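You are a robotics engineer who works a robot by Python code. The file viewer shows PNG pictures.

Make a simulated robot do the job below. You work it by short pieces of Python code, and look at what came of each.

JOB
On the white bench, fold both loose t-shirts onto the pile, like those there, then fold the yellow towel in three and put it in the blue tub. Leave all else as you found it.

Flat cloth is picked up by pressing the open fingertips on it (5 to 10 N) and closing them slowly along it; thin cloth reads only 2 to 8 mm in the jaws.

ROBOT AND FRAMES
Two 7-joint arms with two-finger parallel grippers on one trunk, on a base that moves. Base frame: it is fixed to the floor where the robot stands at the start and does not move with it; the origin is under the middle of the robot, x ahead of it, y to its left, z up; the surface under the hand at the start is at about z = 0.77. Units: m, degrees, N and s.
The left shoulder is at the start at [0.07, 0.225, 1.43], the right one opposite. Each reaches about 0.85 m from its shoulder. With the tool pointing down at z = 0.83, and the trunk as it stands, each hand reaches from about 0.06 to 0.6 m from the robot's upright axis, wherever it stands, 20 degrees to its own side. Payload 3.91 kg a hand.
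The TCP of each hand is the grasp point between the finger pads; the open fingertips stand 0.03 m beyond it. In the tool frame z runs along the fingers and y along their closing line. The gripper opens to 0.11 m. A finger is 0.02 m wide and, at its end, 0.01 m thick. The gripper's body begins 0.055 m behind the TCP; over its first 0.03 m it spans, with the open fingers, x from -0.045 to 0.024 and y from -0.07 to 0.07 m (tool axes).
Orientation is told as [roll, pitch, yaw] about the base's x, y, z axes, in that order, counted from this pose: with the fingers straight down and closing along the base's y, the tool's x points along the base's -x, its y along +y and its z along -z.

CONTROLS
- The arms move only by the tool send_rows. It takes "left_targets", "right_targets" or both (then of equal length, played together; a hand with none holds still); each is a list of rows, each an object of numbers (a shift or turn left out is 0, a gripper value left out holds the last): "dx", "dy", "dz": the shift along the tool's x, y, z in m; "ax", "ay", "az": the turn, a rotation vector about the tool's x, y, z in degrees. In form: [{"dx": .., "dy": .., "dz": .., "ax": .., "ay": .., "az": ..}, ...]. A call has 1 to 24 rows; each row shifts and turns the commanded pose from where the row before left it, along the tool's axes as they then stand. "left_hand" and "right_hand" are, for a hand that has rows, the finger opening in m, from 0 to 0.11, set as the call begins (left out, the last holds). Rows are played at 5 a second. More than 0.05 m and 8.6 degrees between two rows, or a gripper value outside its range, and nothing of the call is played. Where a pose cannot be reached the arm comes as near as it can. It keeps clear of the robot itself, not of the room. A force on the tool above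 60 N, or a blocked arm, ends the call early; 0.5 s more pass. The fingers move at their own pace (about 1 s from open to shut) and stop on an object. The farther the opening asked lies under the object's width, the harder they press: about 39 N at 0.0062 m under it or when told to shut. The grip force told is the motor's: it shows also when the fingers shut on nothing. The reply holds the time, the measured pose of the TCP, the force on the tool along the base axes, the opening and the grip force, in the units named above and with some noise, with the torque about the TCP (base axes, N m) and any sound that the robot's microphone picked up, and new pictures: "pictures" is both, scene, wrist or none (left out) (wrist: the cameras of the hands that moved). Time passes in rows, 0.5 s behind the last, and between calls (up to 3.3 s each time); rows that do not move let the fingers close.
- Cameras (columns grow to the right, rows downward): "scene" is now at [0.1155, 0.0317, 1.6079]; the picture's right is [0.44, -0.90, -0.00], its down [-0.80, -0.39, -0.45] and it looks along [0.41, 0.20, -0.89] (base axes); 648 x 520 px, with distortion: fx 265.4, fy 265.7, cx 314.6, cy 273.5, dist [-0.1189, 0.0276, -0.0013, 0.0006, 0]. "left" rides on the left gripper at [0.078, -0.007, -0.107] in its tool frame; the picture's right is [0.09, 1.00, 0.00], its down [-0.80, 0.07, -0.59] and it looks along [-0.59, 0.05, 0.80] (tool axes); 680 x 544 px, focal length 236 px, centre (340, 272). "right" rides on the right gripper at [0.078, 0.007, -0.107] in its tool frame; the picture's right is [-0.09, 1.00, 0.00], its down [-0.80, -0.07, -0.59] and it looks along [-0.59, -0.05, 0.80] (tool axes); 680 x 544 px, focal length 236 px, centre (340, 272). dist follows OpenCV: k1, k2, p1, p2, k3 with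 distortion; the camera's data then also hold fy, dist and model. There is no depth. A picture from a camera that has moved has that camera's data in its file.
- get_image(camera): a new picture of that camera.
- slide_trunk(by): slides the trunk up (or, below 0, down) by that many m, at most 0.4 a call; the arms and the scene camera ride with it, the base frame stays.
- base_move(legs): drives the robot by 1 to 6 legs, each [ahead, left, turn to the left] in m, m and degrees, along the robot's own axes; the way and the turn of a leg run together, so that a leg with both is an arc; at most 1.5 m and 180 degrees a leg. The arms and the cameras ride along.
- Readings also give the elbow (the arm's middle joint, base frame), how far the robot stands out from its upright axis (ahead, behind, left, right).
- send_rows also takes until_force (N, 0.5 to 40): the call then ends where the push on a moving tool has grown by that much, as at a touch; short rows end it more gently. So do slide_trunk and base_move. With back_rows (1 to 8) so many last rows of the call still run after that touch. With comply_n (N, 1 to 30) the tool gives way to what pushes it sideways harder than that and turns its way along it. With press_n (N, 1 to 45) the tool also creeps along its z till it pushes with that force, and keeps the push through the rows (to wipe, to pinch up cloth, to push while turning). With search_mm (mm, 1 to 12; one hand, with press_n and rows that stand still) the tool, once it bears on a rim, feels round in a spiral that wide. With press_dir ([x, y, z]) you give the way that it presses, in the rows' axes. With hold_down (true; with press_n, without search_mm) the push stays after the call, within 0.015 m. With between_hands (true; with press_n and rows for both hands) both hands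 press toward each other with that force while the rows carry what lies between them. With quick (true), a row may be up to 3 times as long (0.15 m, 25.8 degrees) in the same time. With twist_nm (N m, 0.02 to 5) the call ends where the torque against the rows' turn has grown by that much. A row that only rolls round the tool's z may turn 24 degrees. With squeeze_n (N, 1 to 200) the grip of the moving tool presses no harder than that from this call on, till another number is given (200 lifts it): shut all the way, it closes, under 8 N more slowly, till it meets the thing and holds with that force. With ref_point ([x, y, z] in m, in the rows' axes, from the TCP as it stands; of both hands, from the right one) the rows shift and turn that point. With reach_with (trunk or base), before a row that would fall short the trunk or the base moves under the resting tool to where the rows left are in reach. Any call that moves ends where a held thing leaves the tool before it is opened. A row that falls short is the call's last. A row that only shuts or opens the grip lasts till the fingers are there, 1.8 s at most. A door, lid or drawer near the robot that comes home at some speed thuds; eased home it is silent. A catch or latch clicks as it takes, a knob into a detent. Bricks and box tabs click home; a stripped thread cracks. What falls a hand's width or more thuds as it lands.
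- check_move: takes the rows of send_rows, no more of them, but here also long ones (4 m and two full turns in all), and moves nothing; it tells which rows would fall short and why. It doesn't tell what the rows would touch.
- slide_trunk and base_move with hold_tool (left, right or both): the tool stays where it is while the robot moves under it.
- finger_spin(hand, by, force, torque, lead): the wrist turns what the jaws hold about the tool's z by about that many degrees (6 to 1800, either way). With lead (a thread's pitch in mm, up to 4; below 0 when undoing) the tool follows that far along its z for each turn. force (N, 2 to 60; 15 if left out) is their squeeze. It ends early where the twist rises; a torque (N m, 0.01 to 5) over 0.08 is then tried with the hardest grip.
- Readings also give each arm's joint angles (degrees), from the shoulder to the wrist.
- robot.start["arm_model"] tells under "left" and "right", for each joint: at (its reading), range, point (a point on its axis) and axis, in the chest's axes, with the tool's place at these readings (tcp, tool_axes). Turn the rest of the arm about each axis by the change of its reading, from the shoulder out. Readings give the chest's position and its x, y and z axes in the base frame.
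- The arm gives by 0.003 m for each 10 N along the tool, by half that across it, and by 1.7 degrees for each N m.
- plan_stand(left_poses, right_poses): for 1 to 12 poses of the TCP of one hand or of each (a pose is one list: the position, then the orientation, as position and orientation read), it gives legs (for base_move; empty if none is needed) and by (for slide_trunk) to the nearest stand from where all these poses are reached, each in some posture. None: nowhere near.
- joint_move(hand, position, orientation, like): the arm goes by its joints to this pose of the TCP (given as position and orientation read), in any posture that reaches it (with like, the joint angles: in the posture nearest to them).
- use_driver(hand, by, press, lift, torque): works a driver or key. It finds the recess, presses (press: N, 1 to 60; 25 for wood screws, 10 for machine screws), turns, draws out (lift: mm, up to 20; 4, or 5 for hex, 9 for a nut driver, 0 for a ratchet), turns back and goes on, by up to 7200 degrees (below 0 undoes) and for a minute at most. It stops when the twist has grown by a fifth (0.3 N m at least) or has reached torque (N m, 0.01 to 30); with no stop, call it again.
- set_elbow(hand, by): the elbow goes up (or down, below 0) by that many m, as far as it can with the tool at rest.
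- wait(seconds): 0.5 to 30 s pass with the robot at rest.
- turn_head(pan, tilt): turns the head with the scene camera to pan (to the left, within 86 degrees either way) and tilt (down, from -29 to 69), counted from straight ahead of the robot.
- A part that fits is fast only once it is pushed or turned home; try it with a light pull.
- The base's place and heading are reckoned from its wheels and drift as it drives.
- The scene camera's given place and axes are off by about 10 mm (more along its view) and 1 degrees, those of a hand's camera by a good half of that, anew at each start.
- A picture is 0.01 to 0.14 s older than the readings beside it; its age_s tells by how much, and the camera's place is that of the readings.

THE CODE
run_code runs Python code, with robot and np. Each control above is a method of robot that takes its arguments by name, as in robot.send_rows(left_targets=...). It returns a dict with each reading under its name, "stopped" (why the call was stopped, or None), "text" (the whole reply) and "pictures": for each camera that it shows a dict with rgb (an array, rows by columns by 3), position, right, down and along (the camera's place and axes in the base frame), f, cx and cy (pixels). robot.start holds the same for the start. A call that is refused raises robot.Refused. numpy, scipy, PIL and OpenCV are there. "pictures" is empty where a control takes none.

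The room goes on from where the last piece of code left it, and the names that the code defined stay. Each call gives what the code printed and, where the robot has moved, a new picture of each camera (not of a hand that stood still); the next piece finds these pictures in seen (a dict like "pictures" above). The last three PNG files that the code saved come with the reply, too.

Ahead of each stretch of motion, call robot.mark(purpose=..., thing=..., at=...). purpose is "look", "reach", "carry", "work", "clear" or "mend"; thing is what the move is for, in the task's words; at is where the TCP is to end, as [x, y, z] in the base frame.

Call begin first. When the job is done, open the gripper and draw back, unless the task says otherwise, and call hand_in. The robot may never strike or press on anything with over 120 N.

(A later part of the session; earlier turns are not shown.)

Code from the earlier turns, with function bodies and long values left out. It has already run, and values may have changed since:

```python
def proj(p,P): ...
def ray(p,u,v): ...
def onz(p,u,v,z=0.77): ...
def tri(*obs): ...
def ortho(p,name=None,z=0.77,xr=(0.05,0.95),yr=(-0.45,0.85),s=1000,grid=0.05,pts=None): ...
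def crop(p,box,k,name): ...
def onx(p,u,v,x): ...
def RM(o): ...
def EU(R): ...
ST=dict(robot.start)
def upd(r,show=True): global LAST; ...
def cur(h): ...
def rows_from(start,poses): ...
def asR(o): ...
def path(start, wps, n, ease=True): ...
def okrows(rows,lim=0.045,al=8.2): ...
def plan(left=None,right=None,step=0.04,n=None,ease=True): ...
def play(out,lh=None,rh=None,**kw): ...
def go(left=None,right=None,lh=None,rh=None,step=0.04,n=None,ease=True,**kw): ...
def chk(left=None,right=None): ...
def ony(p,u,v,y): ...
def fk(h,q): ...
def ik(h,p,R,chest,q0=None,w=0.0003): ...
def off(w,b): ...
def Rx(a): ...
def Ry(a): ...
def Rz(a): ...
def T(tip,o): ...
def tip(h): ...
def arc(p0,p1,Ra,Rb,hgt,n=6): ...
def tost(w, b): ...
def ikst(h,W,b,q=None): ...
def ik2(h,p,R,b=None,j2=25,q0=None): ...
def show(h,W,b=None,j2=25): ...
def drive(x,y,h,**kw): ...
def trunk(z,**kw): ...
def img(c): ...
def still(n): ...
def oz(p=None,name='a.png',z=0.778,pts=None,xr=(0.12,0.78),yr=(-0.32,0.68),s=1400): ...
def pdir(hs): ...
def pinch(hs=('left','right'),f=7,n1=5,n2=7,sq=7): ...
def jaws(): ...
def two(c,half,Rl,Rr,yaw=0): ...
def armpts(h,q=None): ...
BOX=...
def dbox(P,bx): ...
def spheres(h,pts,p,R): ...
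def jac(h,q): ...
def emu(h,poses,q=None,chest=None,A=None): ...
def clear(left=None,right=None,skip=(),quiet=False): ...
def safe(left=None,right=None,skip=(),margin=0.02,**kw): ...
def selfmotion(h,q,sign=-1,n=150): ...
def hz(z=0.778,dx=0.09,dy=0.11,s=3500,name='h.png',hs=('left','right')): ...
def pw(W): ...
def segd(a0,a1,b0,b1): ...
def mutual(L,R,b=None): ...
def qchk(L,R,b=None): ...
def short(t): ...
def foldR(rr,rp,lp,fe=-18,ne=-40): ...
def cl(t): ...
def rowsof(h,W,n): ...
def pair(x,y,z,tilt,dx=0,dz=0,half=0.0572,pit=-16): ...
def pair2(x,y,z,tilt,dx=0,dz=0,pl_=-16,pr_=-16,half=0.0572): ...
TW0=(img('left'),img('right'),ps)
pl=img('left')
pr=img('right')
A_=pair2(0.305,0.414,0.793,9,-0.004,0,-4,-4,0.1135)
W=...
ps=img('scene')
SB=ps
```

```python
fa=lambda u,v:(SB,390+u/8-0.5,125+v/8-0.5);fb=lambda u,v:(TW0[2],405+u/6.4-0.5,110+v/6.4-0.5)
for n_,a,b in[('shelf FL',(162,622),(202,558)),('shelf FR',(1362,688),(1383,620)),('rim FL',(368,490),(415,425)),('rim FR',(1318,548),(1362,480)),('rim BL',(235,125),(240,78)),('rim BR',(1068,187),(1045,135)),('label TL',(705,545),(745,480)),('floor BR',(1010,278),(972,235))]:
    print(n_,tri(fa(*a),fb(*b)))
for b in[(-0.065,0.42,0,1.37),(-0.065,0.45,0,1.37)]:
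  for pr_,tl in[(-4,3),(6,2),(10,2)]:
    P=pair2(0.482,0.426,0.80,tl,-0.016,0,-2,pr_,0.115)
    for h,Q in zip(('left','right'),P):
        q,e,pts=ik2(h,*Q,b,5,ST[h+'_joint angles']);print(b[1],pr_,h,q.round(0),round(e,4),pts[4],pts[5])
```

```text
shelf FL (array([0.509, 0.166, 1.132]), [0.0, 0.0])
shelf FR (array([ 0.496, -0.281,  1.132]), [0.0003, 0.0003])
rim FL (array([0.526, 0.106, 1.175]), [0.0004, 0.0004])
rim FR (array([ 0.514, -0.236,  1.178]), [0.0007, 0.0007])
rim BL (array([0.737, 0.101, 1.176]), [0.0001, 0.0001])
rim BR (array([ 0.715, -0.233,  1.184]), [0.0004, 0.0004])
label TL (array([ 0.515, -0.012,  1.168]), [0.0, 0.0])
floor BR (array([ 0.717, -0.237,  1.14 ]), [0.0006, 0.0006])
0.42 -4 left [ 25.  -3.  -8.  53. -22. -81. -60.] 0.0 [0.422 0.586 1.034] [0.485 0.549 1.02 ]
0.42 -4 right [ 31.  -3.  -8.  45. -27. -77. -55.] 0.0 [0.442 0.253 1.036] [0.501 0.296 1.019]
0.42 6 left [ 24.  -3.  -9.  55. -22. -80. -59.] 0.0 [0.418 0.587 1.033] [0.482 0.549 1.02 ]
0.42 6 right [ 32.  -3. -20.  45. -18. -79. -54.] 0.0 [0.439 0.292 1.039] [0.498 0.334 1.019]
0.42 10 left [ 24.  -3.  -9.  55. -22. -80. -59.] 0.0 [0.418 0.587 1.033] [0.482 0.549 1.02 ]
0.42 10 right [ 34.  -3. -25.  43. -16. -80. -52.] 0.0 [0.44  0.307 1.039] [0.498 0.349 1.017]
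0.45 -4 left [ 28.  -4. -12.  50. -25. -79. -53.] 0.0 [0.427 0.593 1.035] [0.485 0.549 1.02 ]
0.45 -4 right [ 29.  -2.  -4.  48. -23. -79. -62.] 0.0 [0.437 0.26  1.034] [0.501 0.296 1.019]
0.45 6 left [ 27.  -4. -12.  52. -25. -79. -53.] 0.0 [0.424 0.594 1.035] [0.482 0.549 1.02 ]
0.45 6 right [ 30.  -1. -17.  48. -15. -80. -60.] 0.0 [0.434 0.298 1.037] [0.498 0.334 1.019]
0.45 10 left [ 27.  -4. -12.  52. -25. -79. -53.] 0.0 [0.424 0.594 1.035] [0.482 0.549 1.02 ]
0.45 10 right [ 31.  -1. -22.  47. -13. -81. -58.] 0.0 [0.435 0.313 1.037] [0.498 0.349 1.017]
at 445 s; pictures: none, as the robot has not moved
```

```python
BOX['shelf']=([0.495,-0.29,1.085],[0.8,0.178,1.135]);BOX['tub']=([0.512,-0.245,1.13],[0.745,0.113,1.18])
robot.mark(purpose='reach',thing='yellow towel, far corners',at=[0.484,0.426,0.806])
trunk(1.378)
drive(-0.068,0.422,0)
P=pair2(0.481,0.426,0.80,3,-0.015,0,-2,-1,0.115)
r=safe([P[0]],[P[1]],lh=0.036,rh=0.036,n=4)
hz(z=0.776,dx=0.07,dy=0.08,s=4600);print(tip('left'),tip('right'))
```

```text
t=446.2 stop=None
  l p[0.384 0.541 0.855] o[ -3.  -4. -90.] F[-0.4 -3.1  1.8] gap 0.0250 gf 0
  r p[0.397 0.31  0.855] o[ 3. -4. 90.] F[0.8 0.9 0.4] gap 0.0247 gf 0
  stops so far: 1
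  chest [-0.1447, 0.42, 1.3781]
t=447.9 stop=None
  l p[0.469 0.54  0.854] o[ -3.  -4. -90.] F[-1.4 -1.7 -1.8] gap 0.0250 gf 0
  r p[0.481 0.309 0.854] o[ 3. -4. 90.] F[0.1 0.  0.9] gap 0.0247 gf 0
  stops so far: 1
  base [-0.0654, 0.4236, -0.3] chest [-0.0599, 0.4201, 1.3781]
 clear left {'ragshelf': (0.041, 'j5', 29)} q end [ 29.   1. -12.  49. -41. -76. -40.]
 clear right {'shelf': (-0.01, 'j5', 0)} q end [ 40.   2. -24.  34. -50. -66. -26.]
NOT PLAYED every row is in reach -0.01
Traceback (most recent call last):
  File "code151", line 7, in <module>
    r=safe([P[0]],[P[1]],lh=0.036,rh=0.036,n=4)
  File "code44", line 65, in safe
    print('NOT PLAYED',t,c);raise RuntimeError('not played')
                            ^^^^^^^^^^^^^^^^^^^^^^^^^^^^^^^^
RuntimeError: not played
at 448 s; pictures: scene, right, left
```

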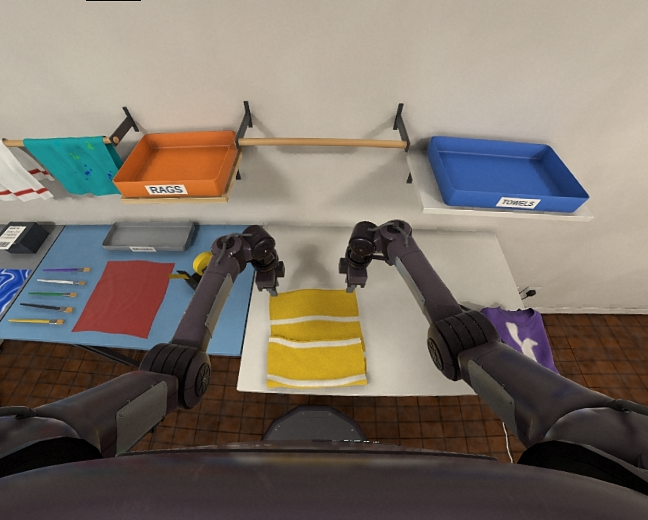

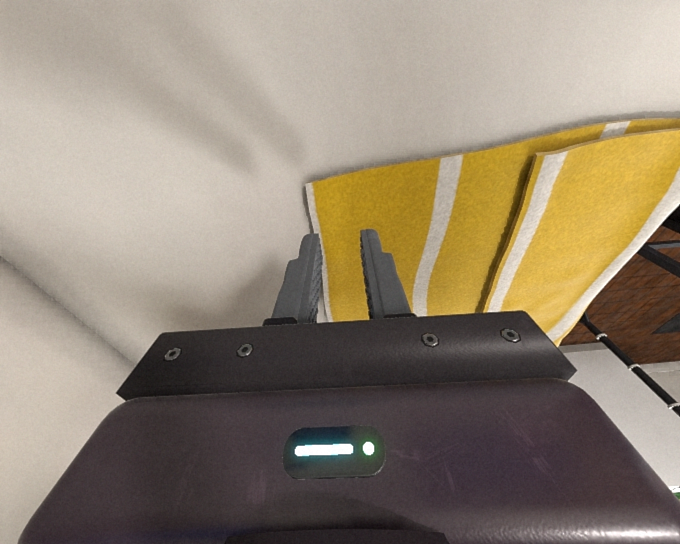

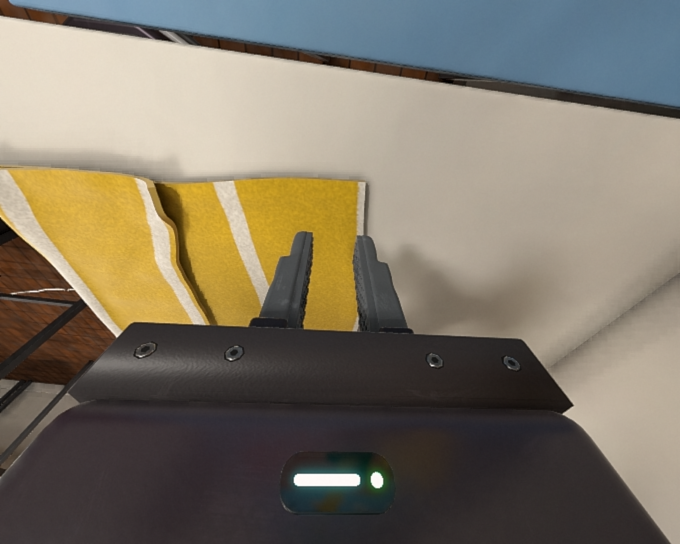

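```python
print(armpts('right')[3:6],ST['right_joint angles'])
hz(z=0.776,dx=0.07,dy=0.08,s=4600)
P=pair2(0.481,0.426,0.80,2,-0.015,0,-2,7,0.115)
E=emu('right',path(cur('right'),[P[1]],5,False))
for q,pts in E:print(q.round(0),pts[4],round(dbox(pts[4],BOX['shelf'])-0.07,3))
print(cl(qchk([P[0]],[P[1]])))
```

```text
[[0.196 0.183 1.144]
 [0.467 0.226 1.066]
 [0.489 0.294 1.044]] [35.6, 3.2, -17.9, 44.4, -60.0, -69.9, -19.1]
[ 37.   3. -21.  42. -57. -70. -20.] [0.468 0.237 1.063] -0.002
[ 38.   2. -24.  41. -54. -70. -21.] [0.469 0.247 1.061] 0.007
[ 39.   2. -26.  39. -51. -70. -22.] [0.469 0.257 1.059] 0.017
[ 40.   1. -29.  37. -48. -70. -23.] [0.469 0.267 1.056] 0.027
[ 41.   0. -32.  34. -45. -70. -24.] [0.469 0.277 1.053] 0.037
every row is in reach
at 448 s; pictures: scene, h.png
```

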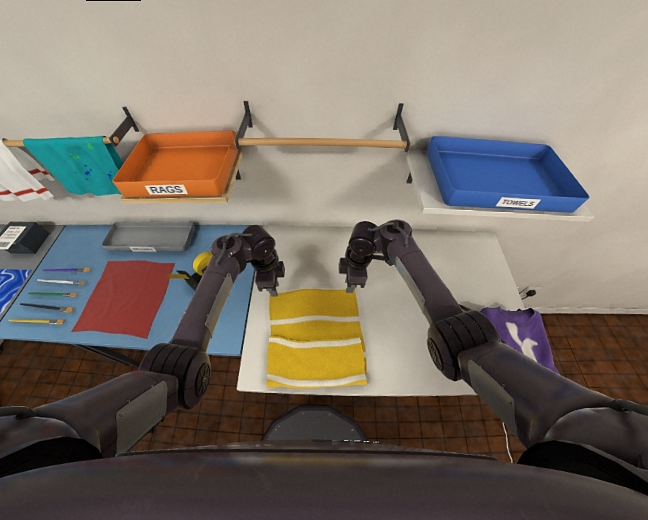

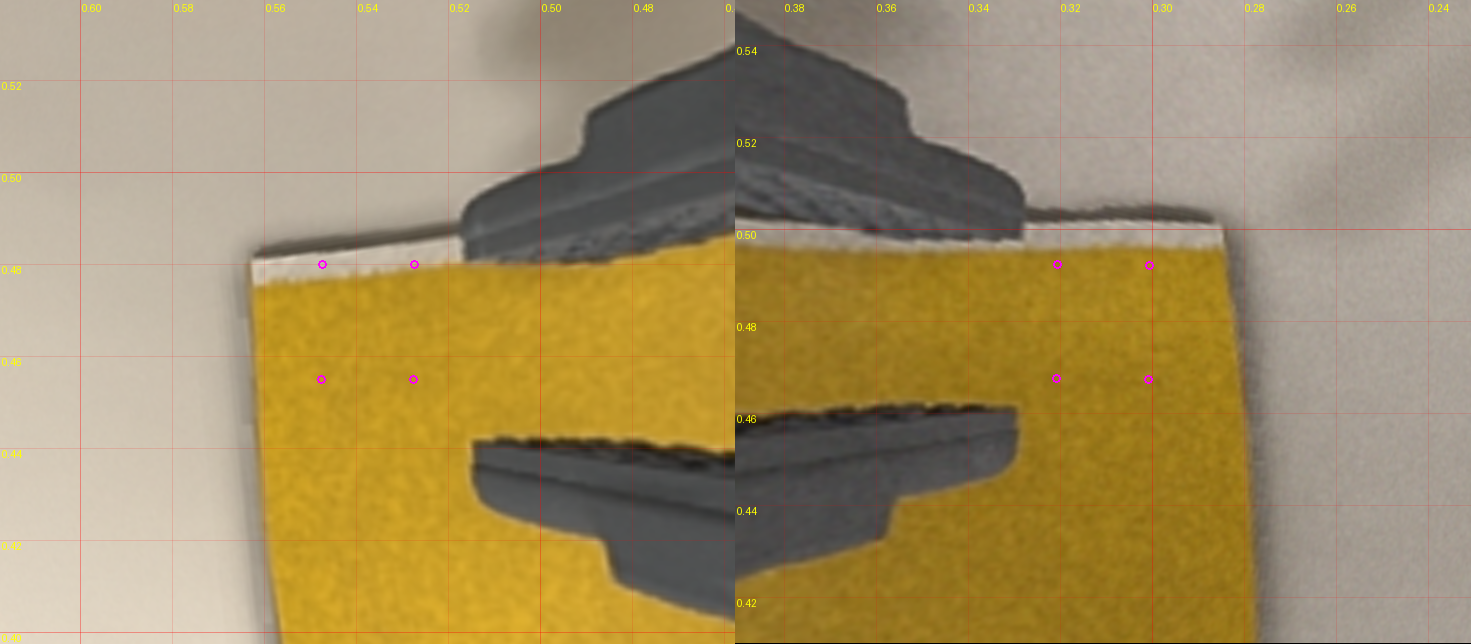

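```python
P1=(T([0.469,0.538,0.80],Ry(3)@RM([0,-2,-90])),T([0.485,0.309,0.80],Ry(3)@RM([0,6,90])))
P2=(T([0.469,0.538,0.779],Ry(4)@RM([0,-2,-90])),T([0.487,0.308,0.779],Ry(4)@RM([0,7,90])))
print(cl(qchk([P1[0],P2[0]],[P1[1],P2[1]])));clear([P1[0],P2[0]],[P1[1],P2[1]])
r=go([P1[0],P2[0]],[P1[1],P2[1]],n=6,lh=0.04,rh=0.04)
pinch(n1=4,n2=7,sq=7.5)
jaws();print(armpts('right')[4])
```

```text
every row is in reach
 clear left {'ragshelf': (0.043, 'j5', 3)} q end [ 30.   1. -15.  43. -37. -72. -42.]
 clear right {'shelf': (-0.009, 'j5', 0)} q end [ 44.  -3. -32.  23. -39. -65. -31.]
t=450.2 stop=None
  l p[0.47 0.54 0.81] o[ -4.  -2. -90.] F[ 0.5 -2.2 -2.9] gap 0.0400 gf 0
  r p[0.489 0.311 0.81 ] o[ 4.  7. 91.] F[0.7 0.8 0.2] gap 0.0396 gf 0
  left joints allow a turn about the tool's z of: [230.0, -120.0] | right joints allow a turn about the tool's z of: [150.0, -150.0] | stops so far: 1
t=451.5 stop=None
  l p[0.47  0.539 0.804] o[ -4.  -2. -90.] F[-2.4 -3.4  8.4] gap 0.0398 gf 0
  r p[0.487 0.31  0.803] o[ 4.  7. 90.] F[-0.4  0.4  2.6] gap 0.0396 gf 0
  left joints allow a turn about the tool's z of: [230.0, -110.0] | right joints allow a turn about the tool's z of: [150.0, -140.0] | stops so far: 1
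  tips [array([0.469, 0.538, 0.774]), array([0.485, 0.306, 0.774])]
t=455.5 stop=None
  l p[0.471 0.538 0.803] o[ -4.  -2. -90.] F[-1.6 -2.5  8.4] gap 0.0130 gf 6
  r p[0.487 0.311 0.804] o[ 4.  7. 91.] F[1.6 0.1 6.3] gap 0.0075 gf 7
  left joints allow a turn about the tool's z of: [230.0, -110.0] | right joints allow a turn about the tool's z of: [150.0, -140.0] | stops so far: 1
  tips [array([0.469, 0.537, 0.773]), array([0.485, 0.307, 0.774])]
[0.466 0.28  1.035]
at 456 s; pictures: scene, right, left, j.png
```

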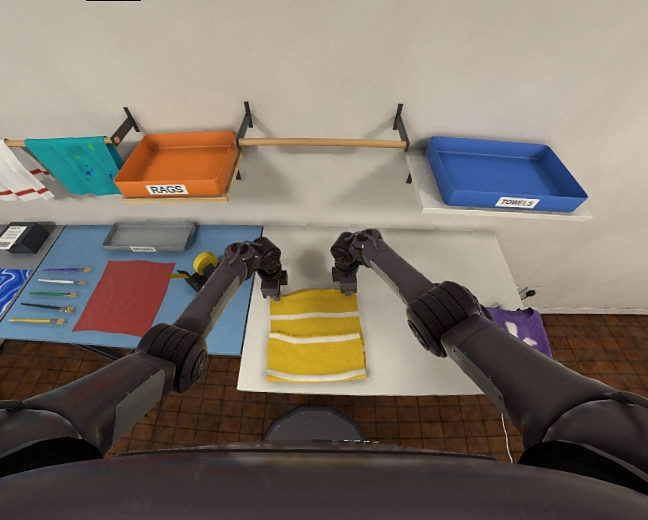

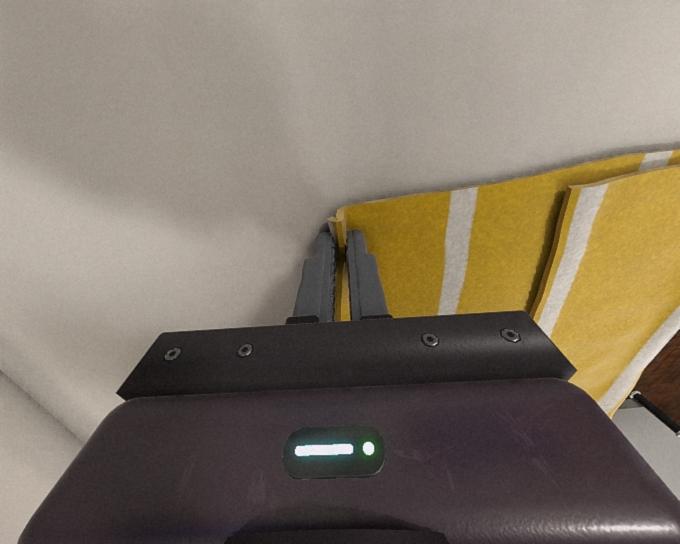

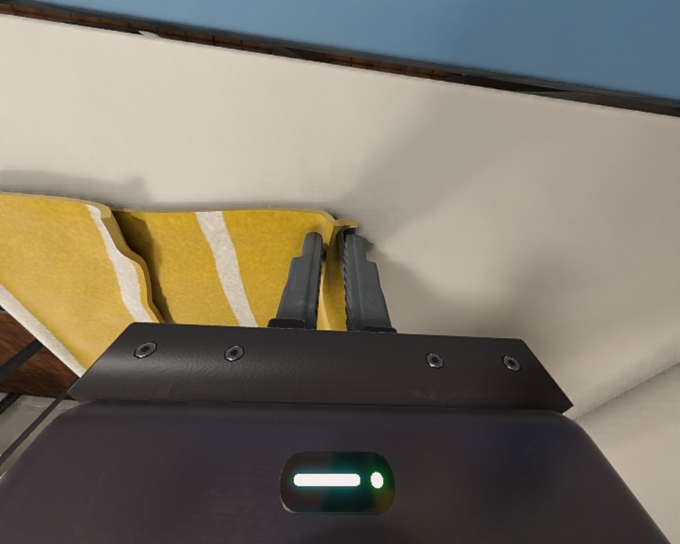

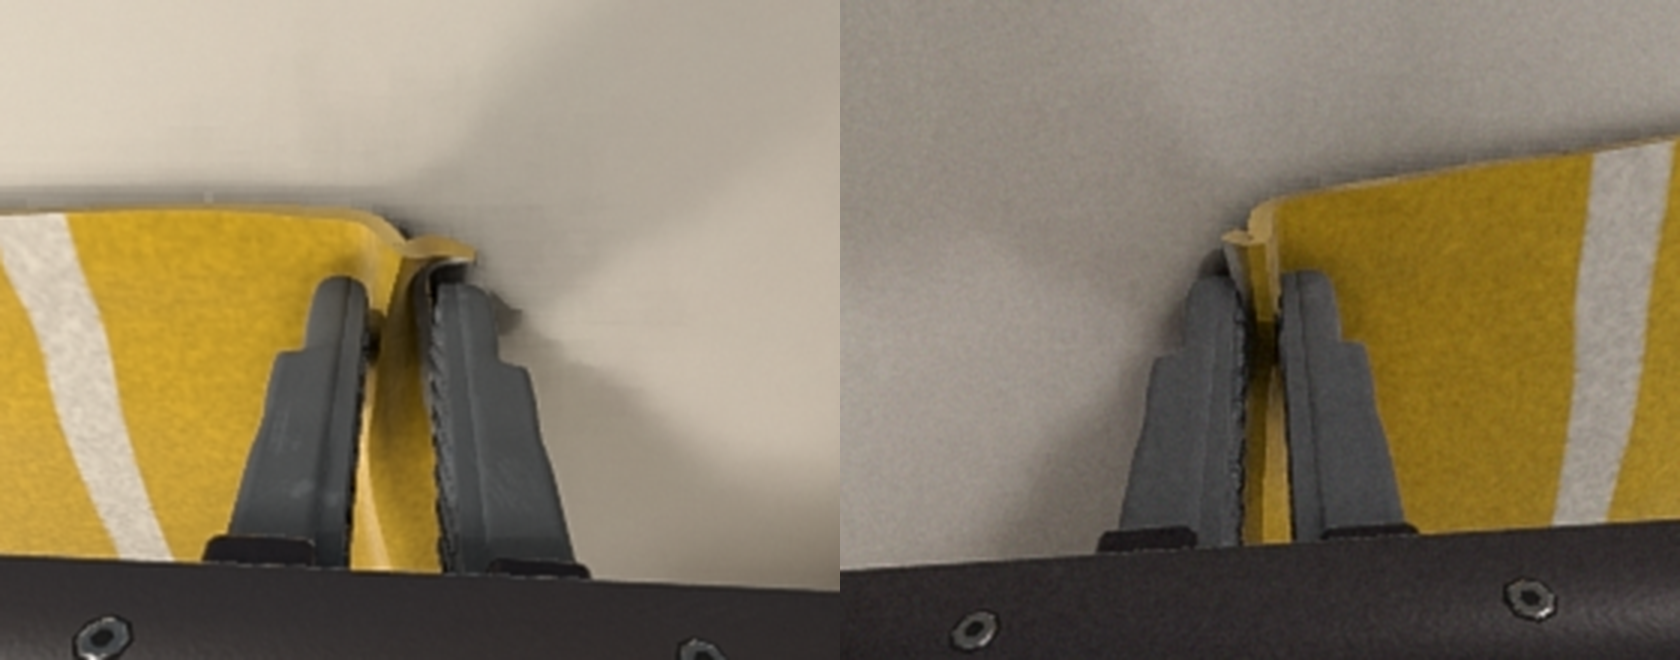

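```python
upd(robot.send_rows(left_targets=still(3),right_targets=still(3),left_hand=0.0,right_hand=0.0,squeeze_n=30,press_n=5,press_dir=pdir(('left','right'))))
jaws();ps=img('scene');oz(ps,'a.png',xr=(0.1,0.7),yr=(0.1,0.7),s=1800,z=0.78);print(tip('left'),tip('right'))
```

```text
t=456.6 stop=None
  l p[0.471 0.538 0.804] o[ -4.  -2. -90.] F[-2.6 -3.7  5.9] gap 0.0040 gf 39
  r p[0.488 0.311 0.804] o[ 4.  7. 91.] F[2.2 0.9 5. ] gap 0.0042 gf 39
  left joints allow a turn about the tool's z of: [230.0, -110.0] | right joints allow a turn about the tool's z of: [150.0, -140.0] | stops so far: 1
[0.469 0.537 0.774] [0.486 0.307 0.774]
at 457 s; pictures: scene, right, left, j.png, a.png
```

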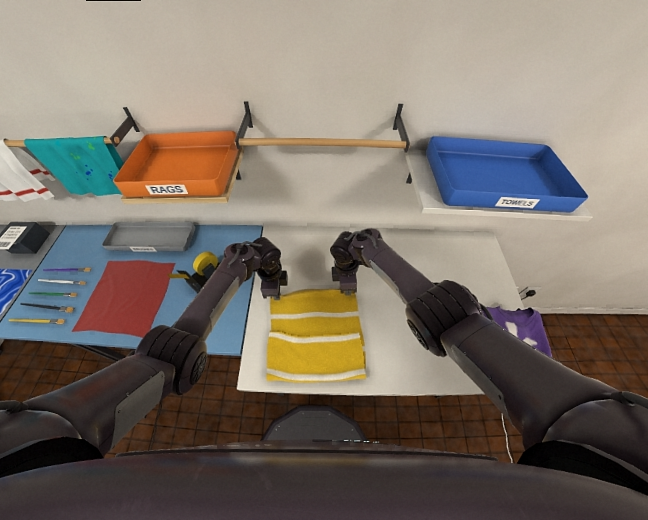

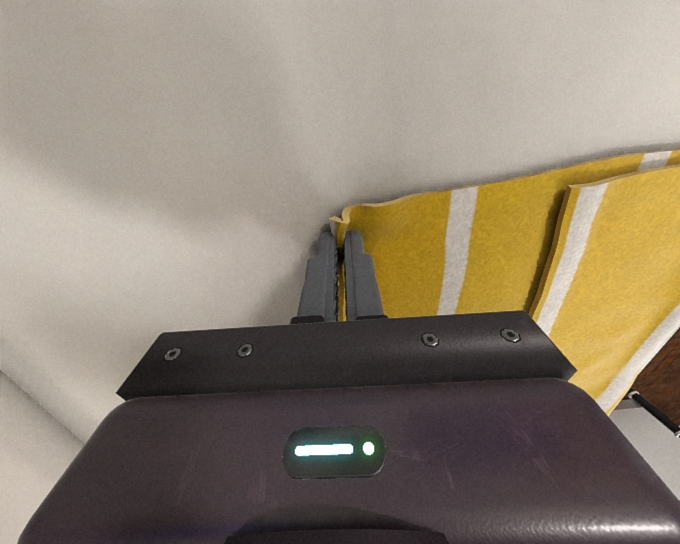

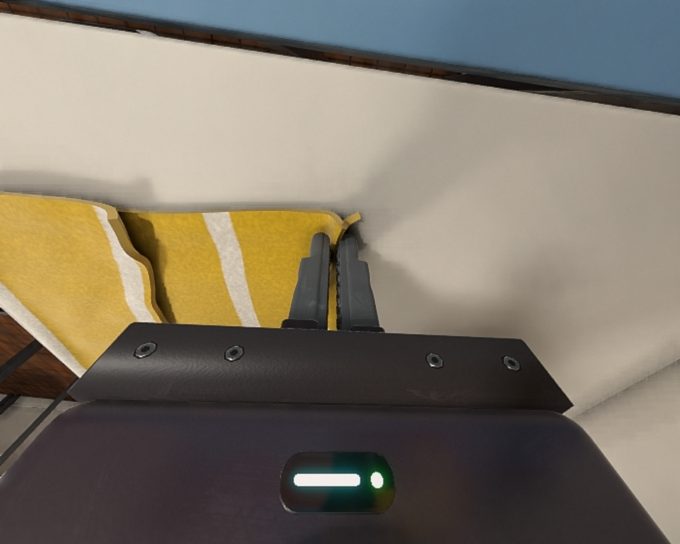

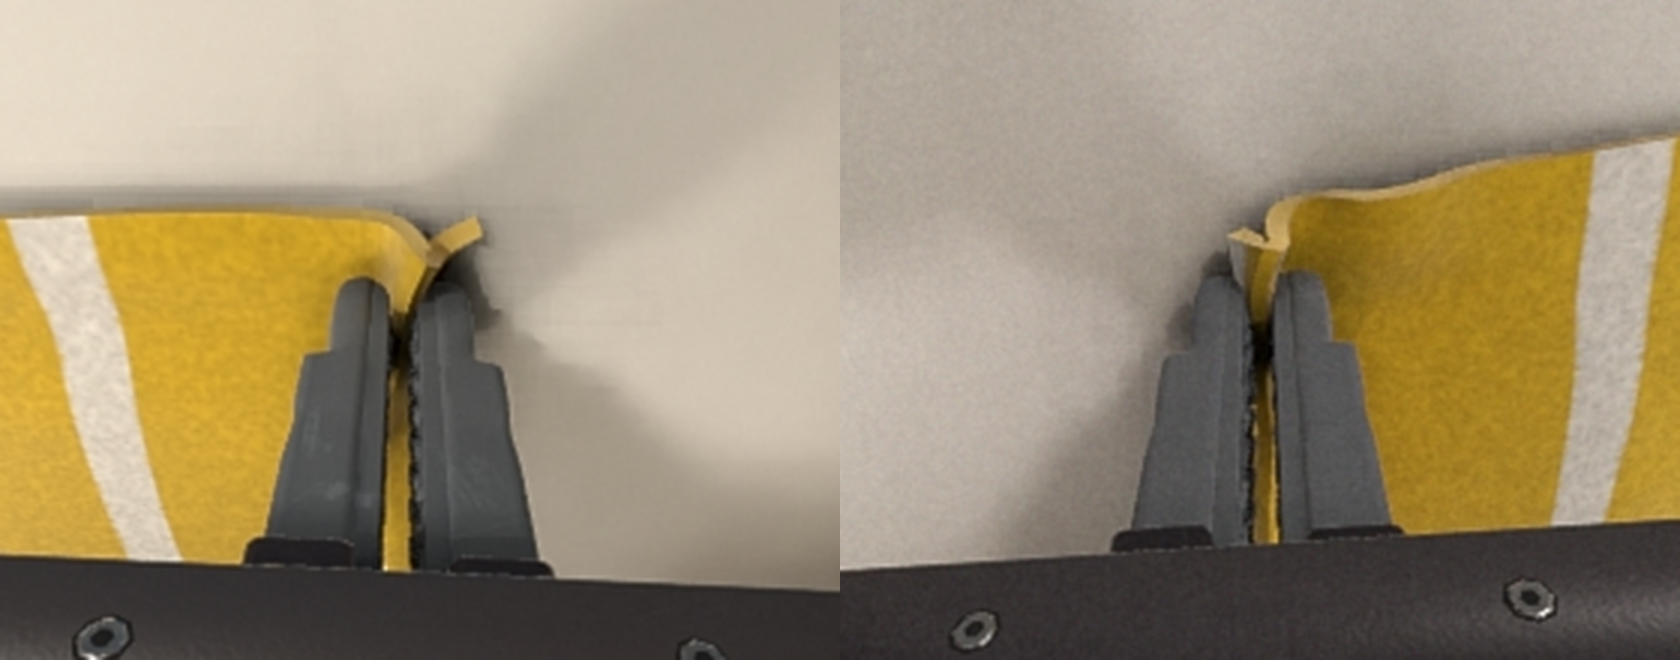

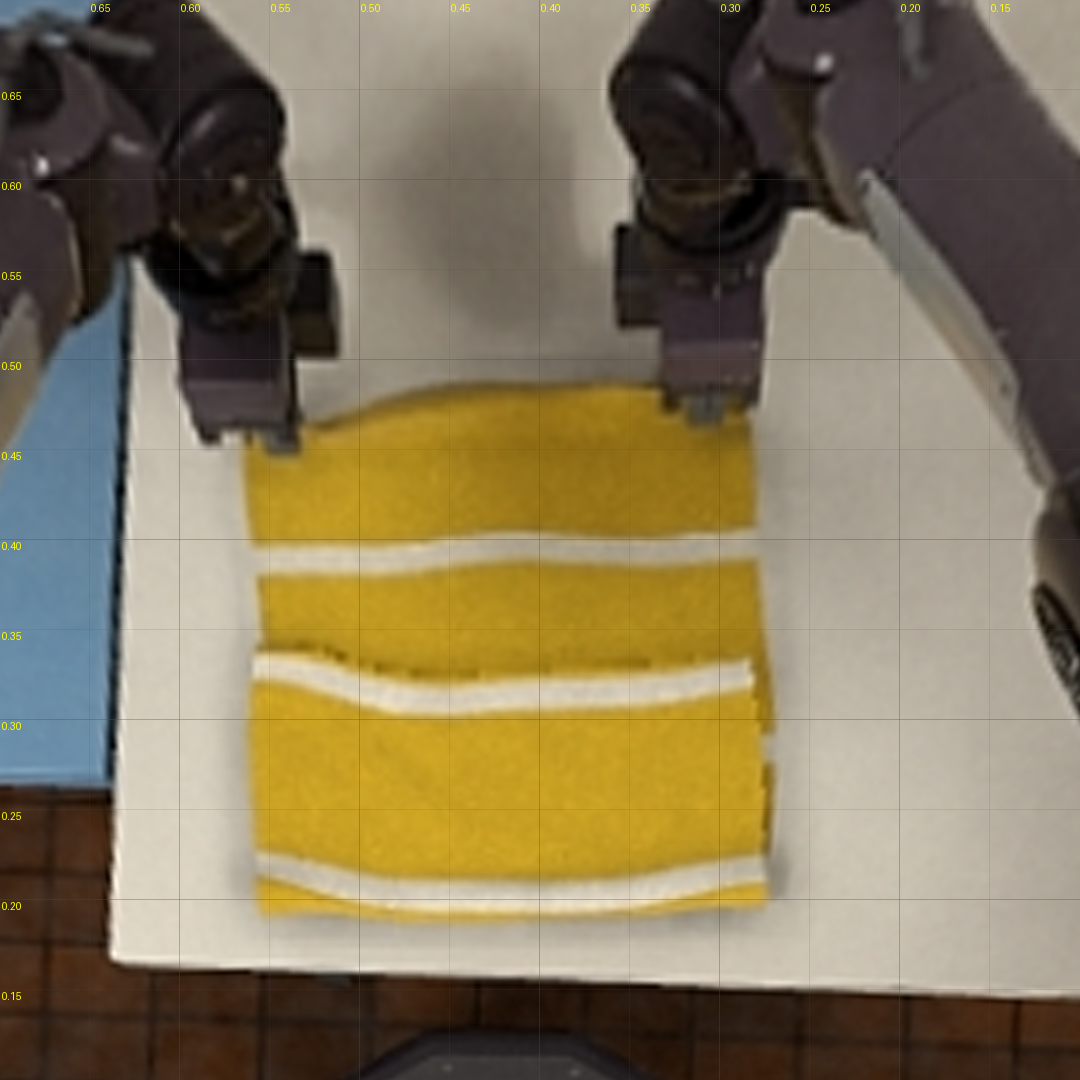

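```python
robot.mark(purpose='work',thing='yellow towel: fold the far third over',at=[0.22,0.412,0.826])
W=[pair2(x,y,z,t,dx,dz,-2,p_,0.115) for x,y,z,t,dx,dz,p_ in[(0.468,0.421,0.812,1,-0.015,-0.002,7),(0.43,0.42,0.857,-5,-0.011,-0.005,6),(0.36,0.417,0.88,-13,-0.007,-0.007,3),(0.29,0.414,0.858,-22,-0.004,-0.004,0),(0.248,0.412,0.823,-28,-0.003,-0.001,-2),(0.234,0.412,0.801,-31,-0.003,0,-2)]]
r=safe([w[0] for w in W],[w[1] for w in W],n=18,lh=0.0,rh=0.0,squeeze_n=30)
ps=img('scene');oz(ps,'a.png',xr=(0.1,0.55),yr=(0.15,0.7),s=2200,z=0.785);jaws()
```

```text
clear left {'ragshelf': (0.048, 'j5', 0)} q end [ 14.  43. -95. 107.  39. -56. -31.]
 clear right {'shelf': (0.028, 'j5', 4)} q end [  28.   45. -109.  108.   34.  -58.  -17.]
t=460.7 stop=None
  l p[0.215 0.529 0.824] o[ 31.  -1. -91.] F[-0.9 -1.6  1. ] gap 0.0036 gf 39
  r p[0.218 0.296 0.826] o[-31.  -2.  91.] F[0.  1.5 1.2] gap 0.0038 gf 39
  left joints allow a turn about the tool's z of: [240.0, -270.0] | right joints allow a turn about the tool's z of: [270.0, -220.0] | stops so far: 1
at 462 s; pictures: scene, right, left, a.png, j.png
```

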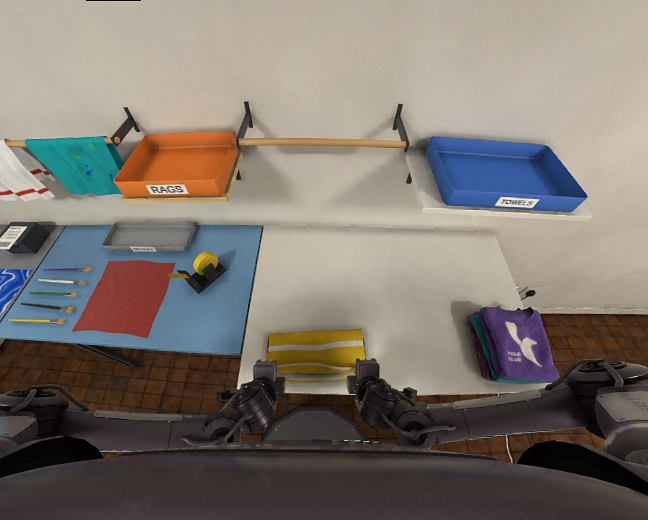

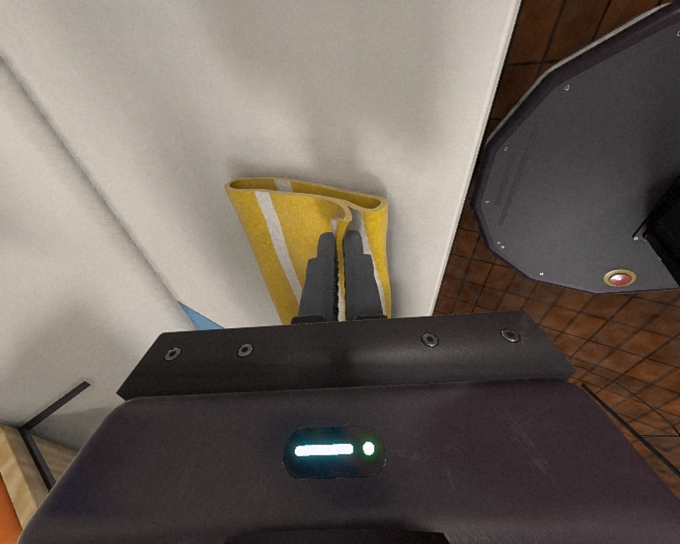

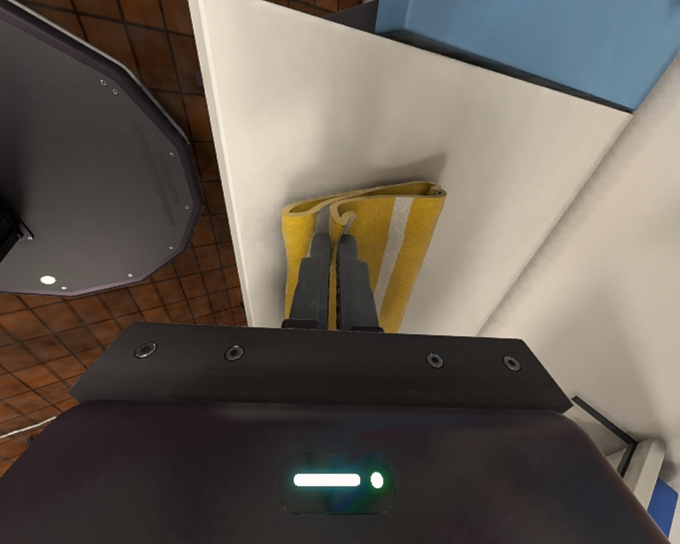

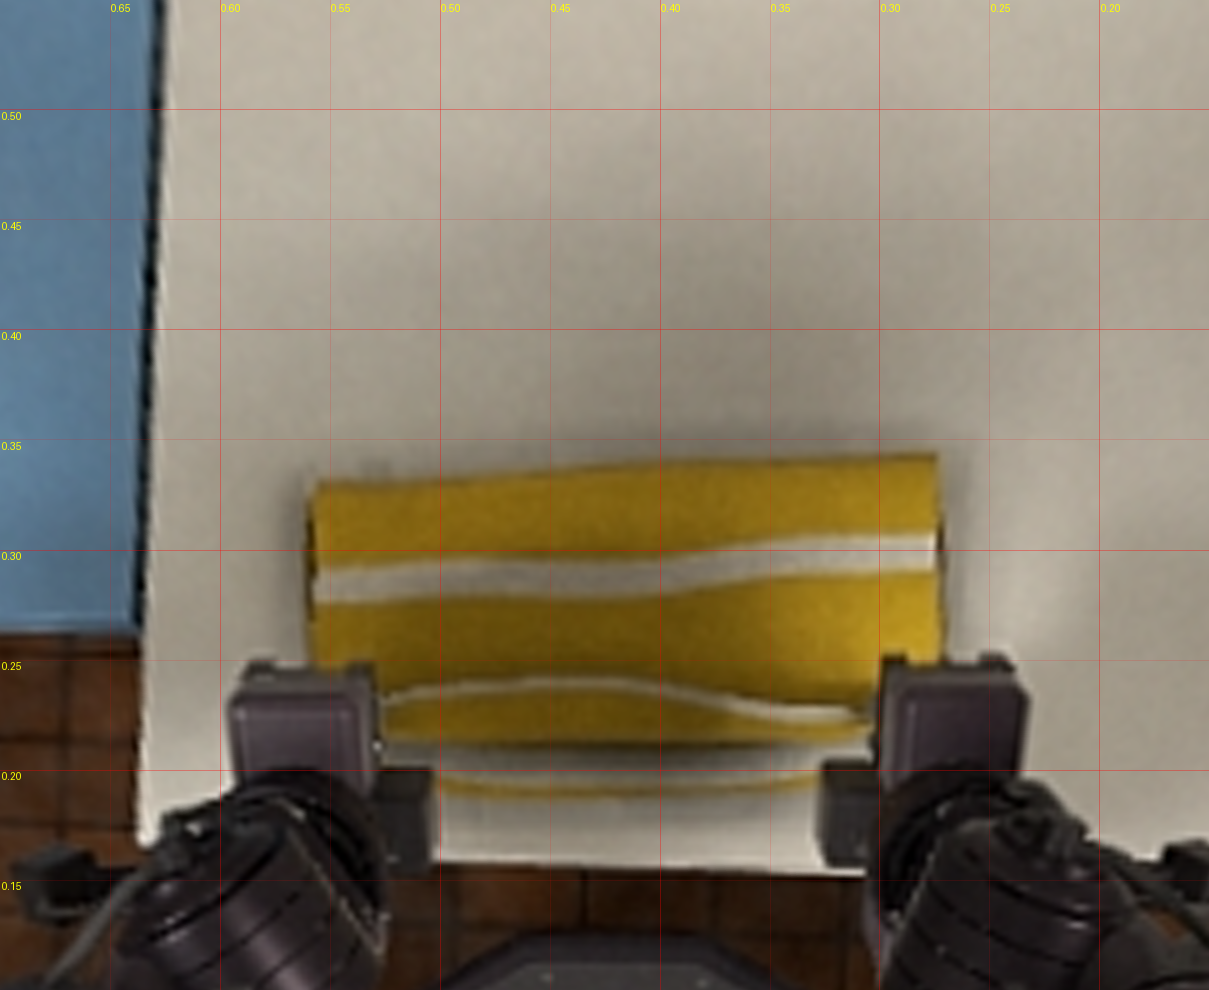

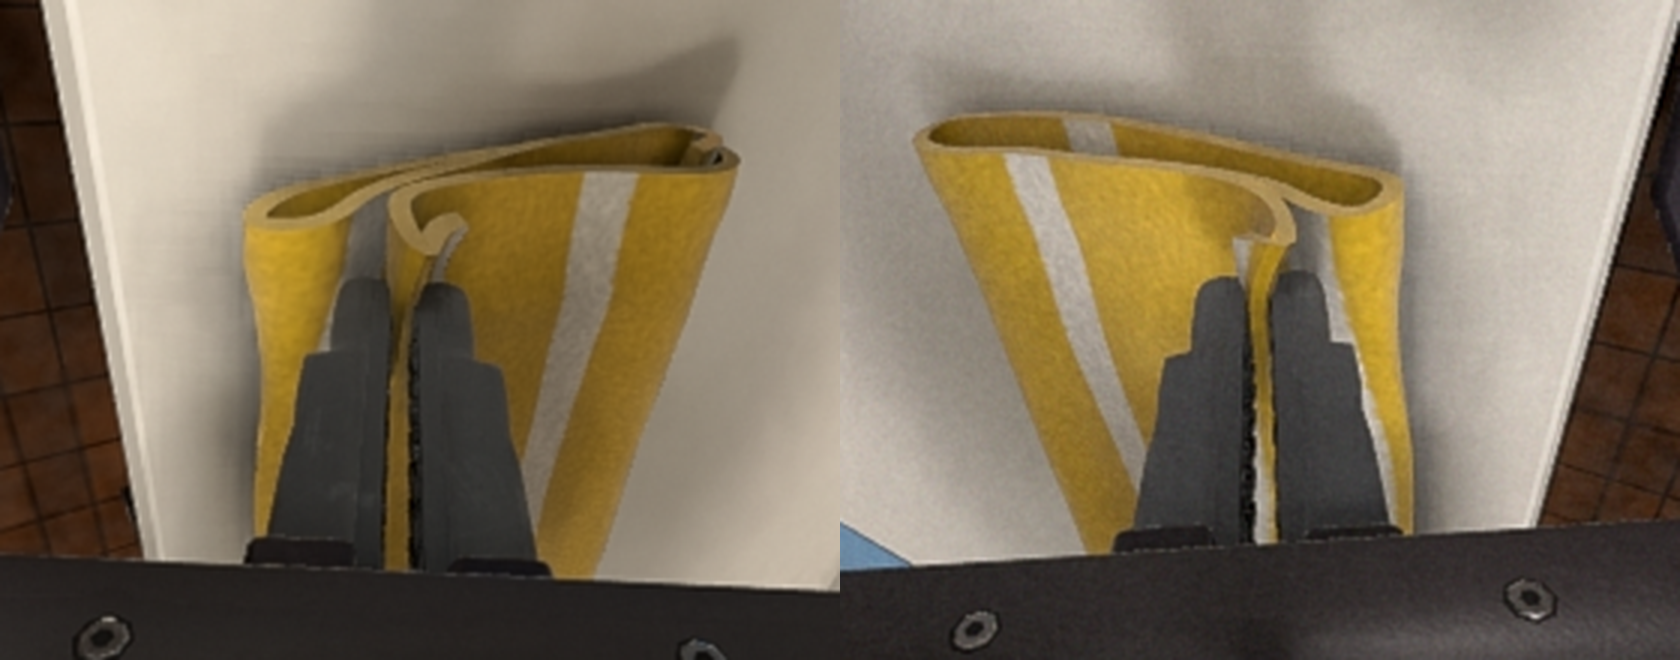

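```python
robot.mark(purpose='clear',thing='yellow towel, top edge',at=[0.17,0.412,0.83])
upd(robot.send_rows(left_targets=still(2),right_targets=still(2),left_hand=0.03,right_hand=0.03),show=False)
ps=img('scene');oz(ps,'a.png',xr=(0.1,0.45),yr=(0.15,0.7),s=2200,z=0.785);jaws()
```

```text
at 464 s; pictures: scene, right, left, a.png, j.png
```

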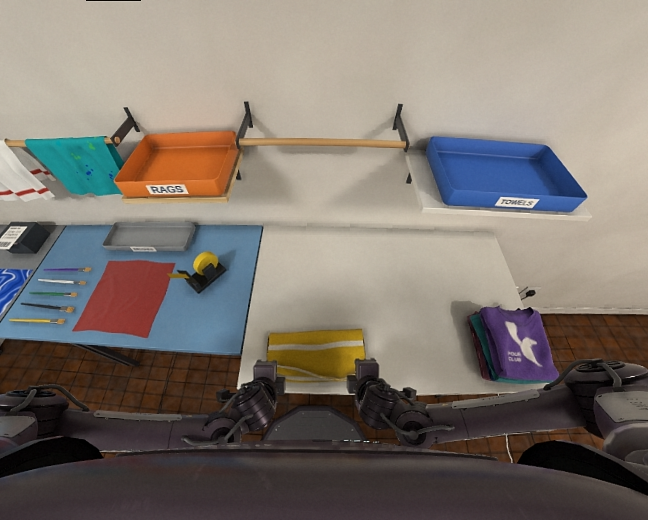

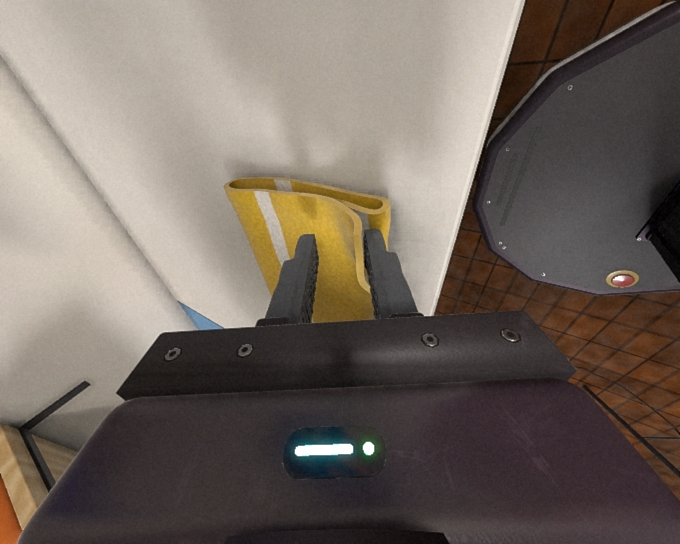

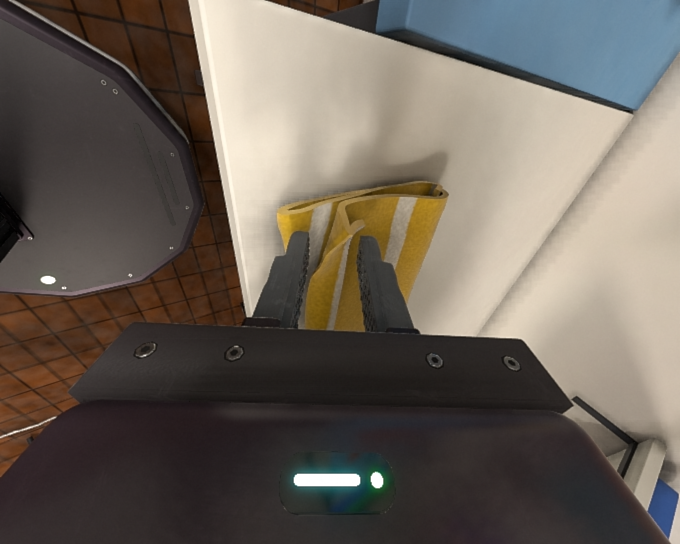

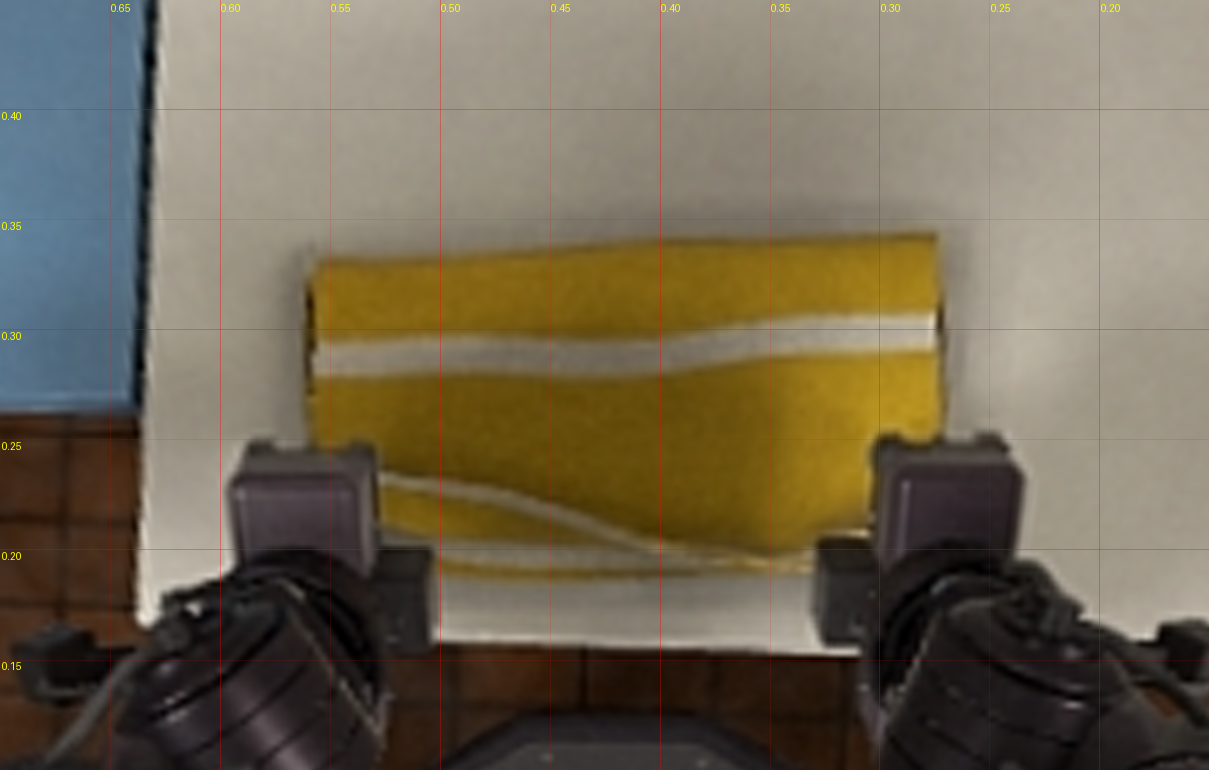

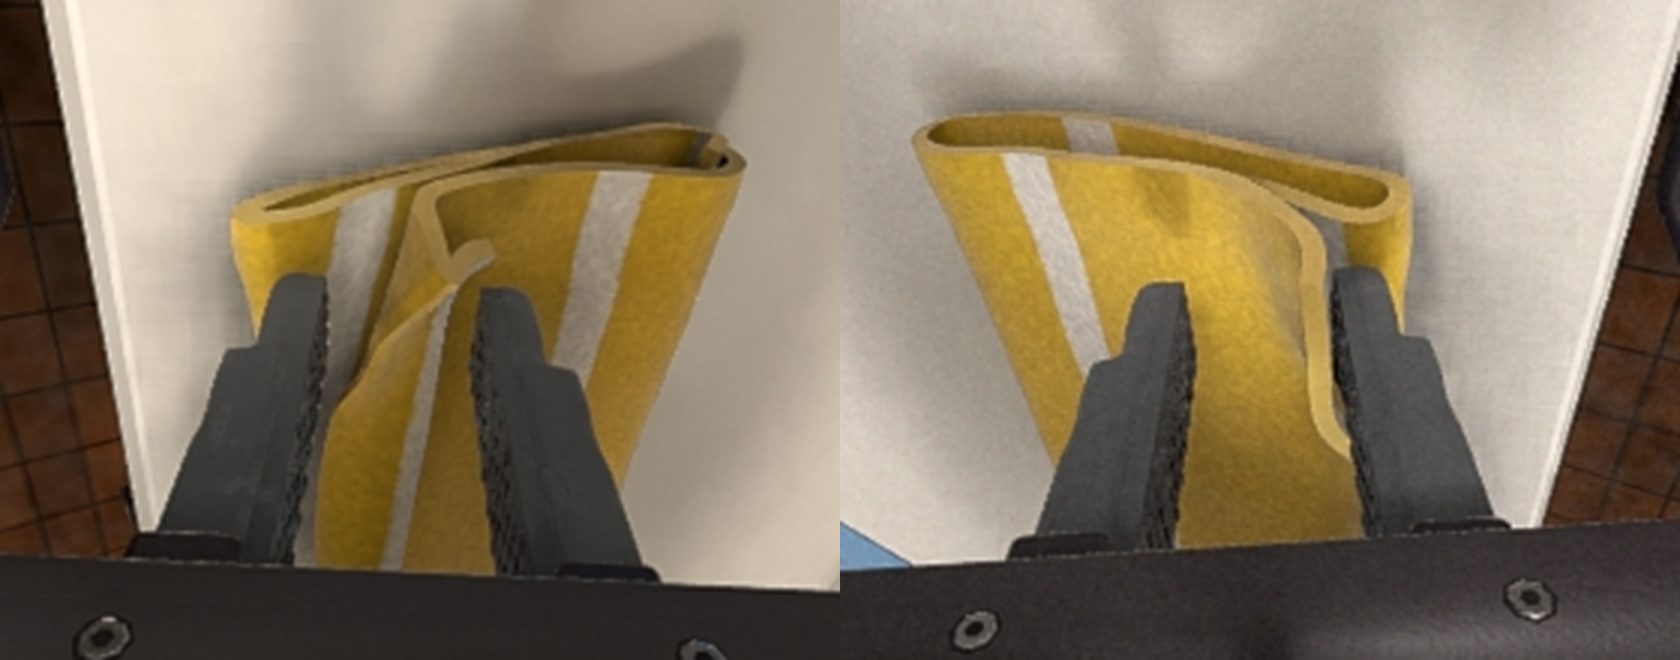

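```python
W=[pair2(x,0.412,z,t,-0.003,0,-2,-2,0.115) for x,z,t in[(0.218,0.801,-23),(0.196,0.799,-15),(0.174,0.801,-12),(0.172,0.822,-12),(0.205,0.83,-12)]]
r=safe([w[0] for w in W],[w[1] for w in W],n=12,lh=0.03,rh=0.03)
ps=img('scene');oz(ps,'a.png',xr=(0.1,0.45),yr=(0.15,0.7),s=2200,z=0.785);jaws();hz(z=0.784,dx=0.10,dy=0.08,s=4200)
```

```text
clear left {} q end [ -8.  41. -50. 116. -24. -68.  -6.]
 clear right {} q end [  8.  47. -63. 116. -38. -63.  17.]
t=467.8 stop=None
  l p[0.198 0.528 0.859] o[ 12.  -2. -90.] F[-1.2 -1.8 -0.9] gap 0.0298 gf 0
  r p[0.2   0.295 0.86 ] o[-12.  -2.  90.] F[ 1.   0.7 -0.3] gap 0.0298 gf 0
  left joints allow a turn about the tool's z of: [260.0, -190.0] | right joints allow a turn about the tool's z of: [250.0, -250.0] | stops so far: 1
at 468 s; pictures: scene, right, left, a.png, j.png, h.png
```

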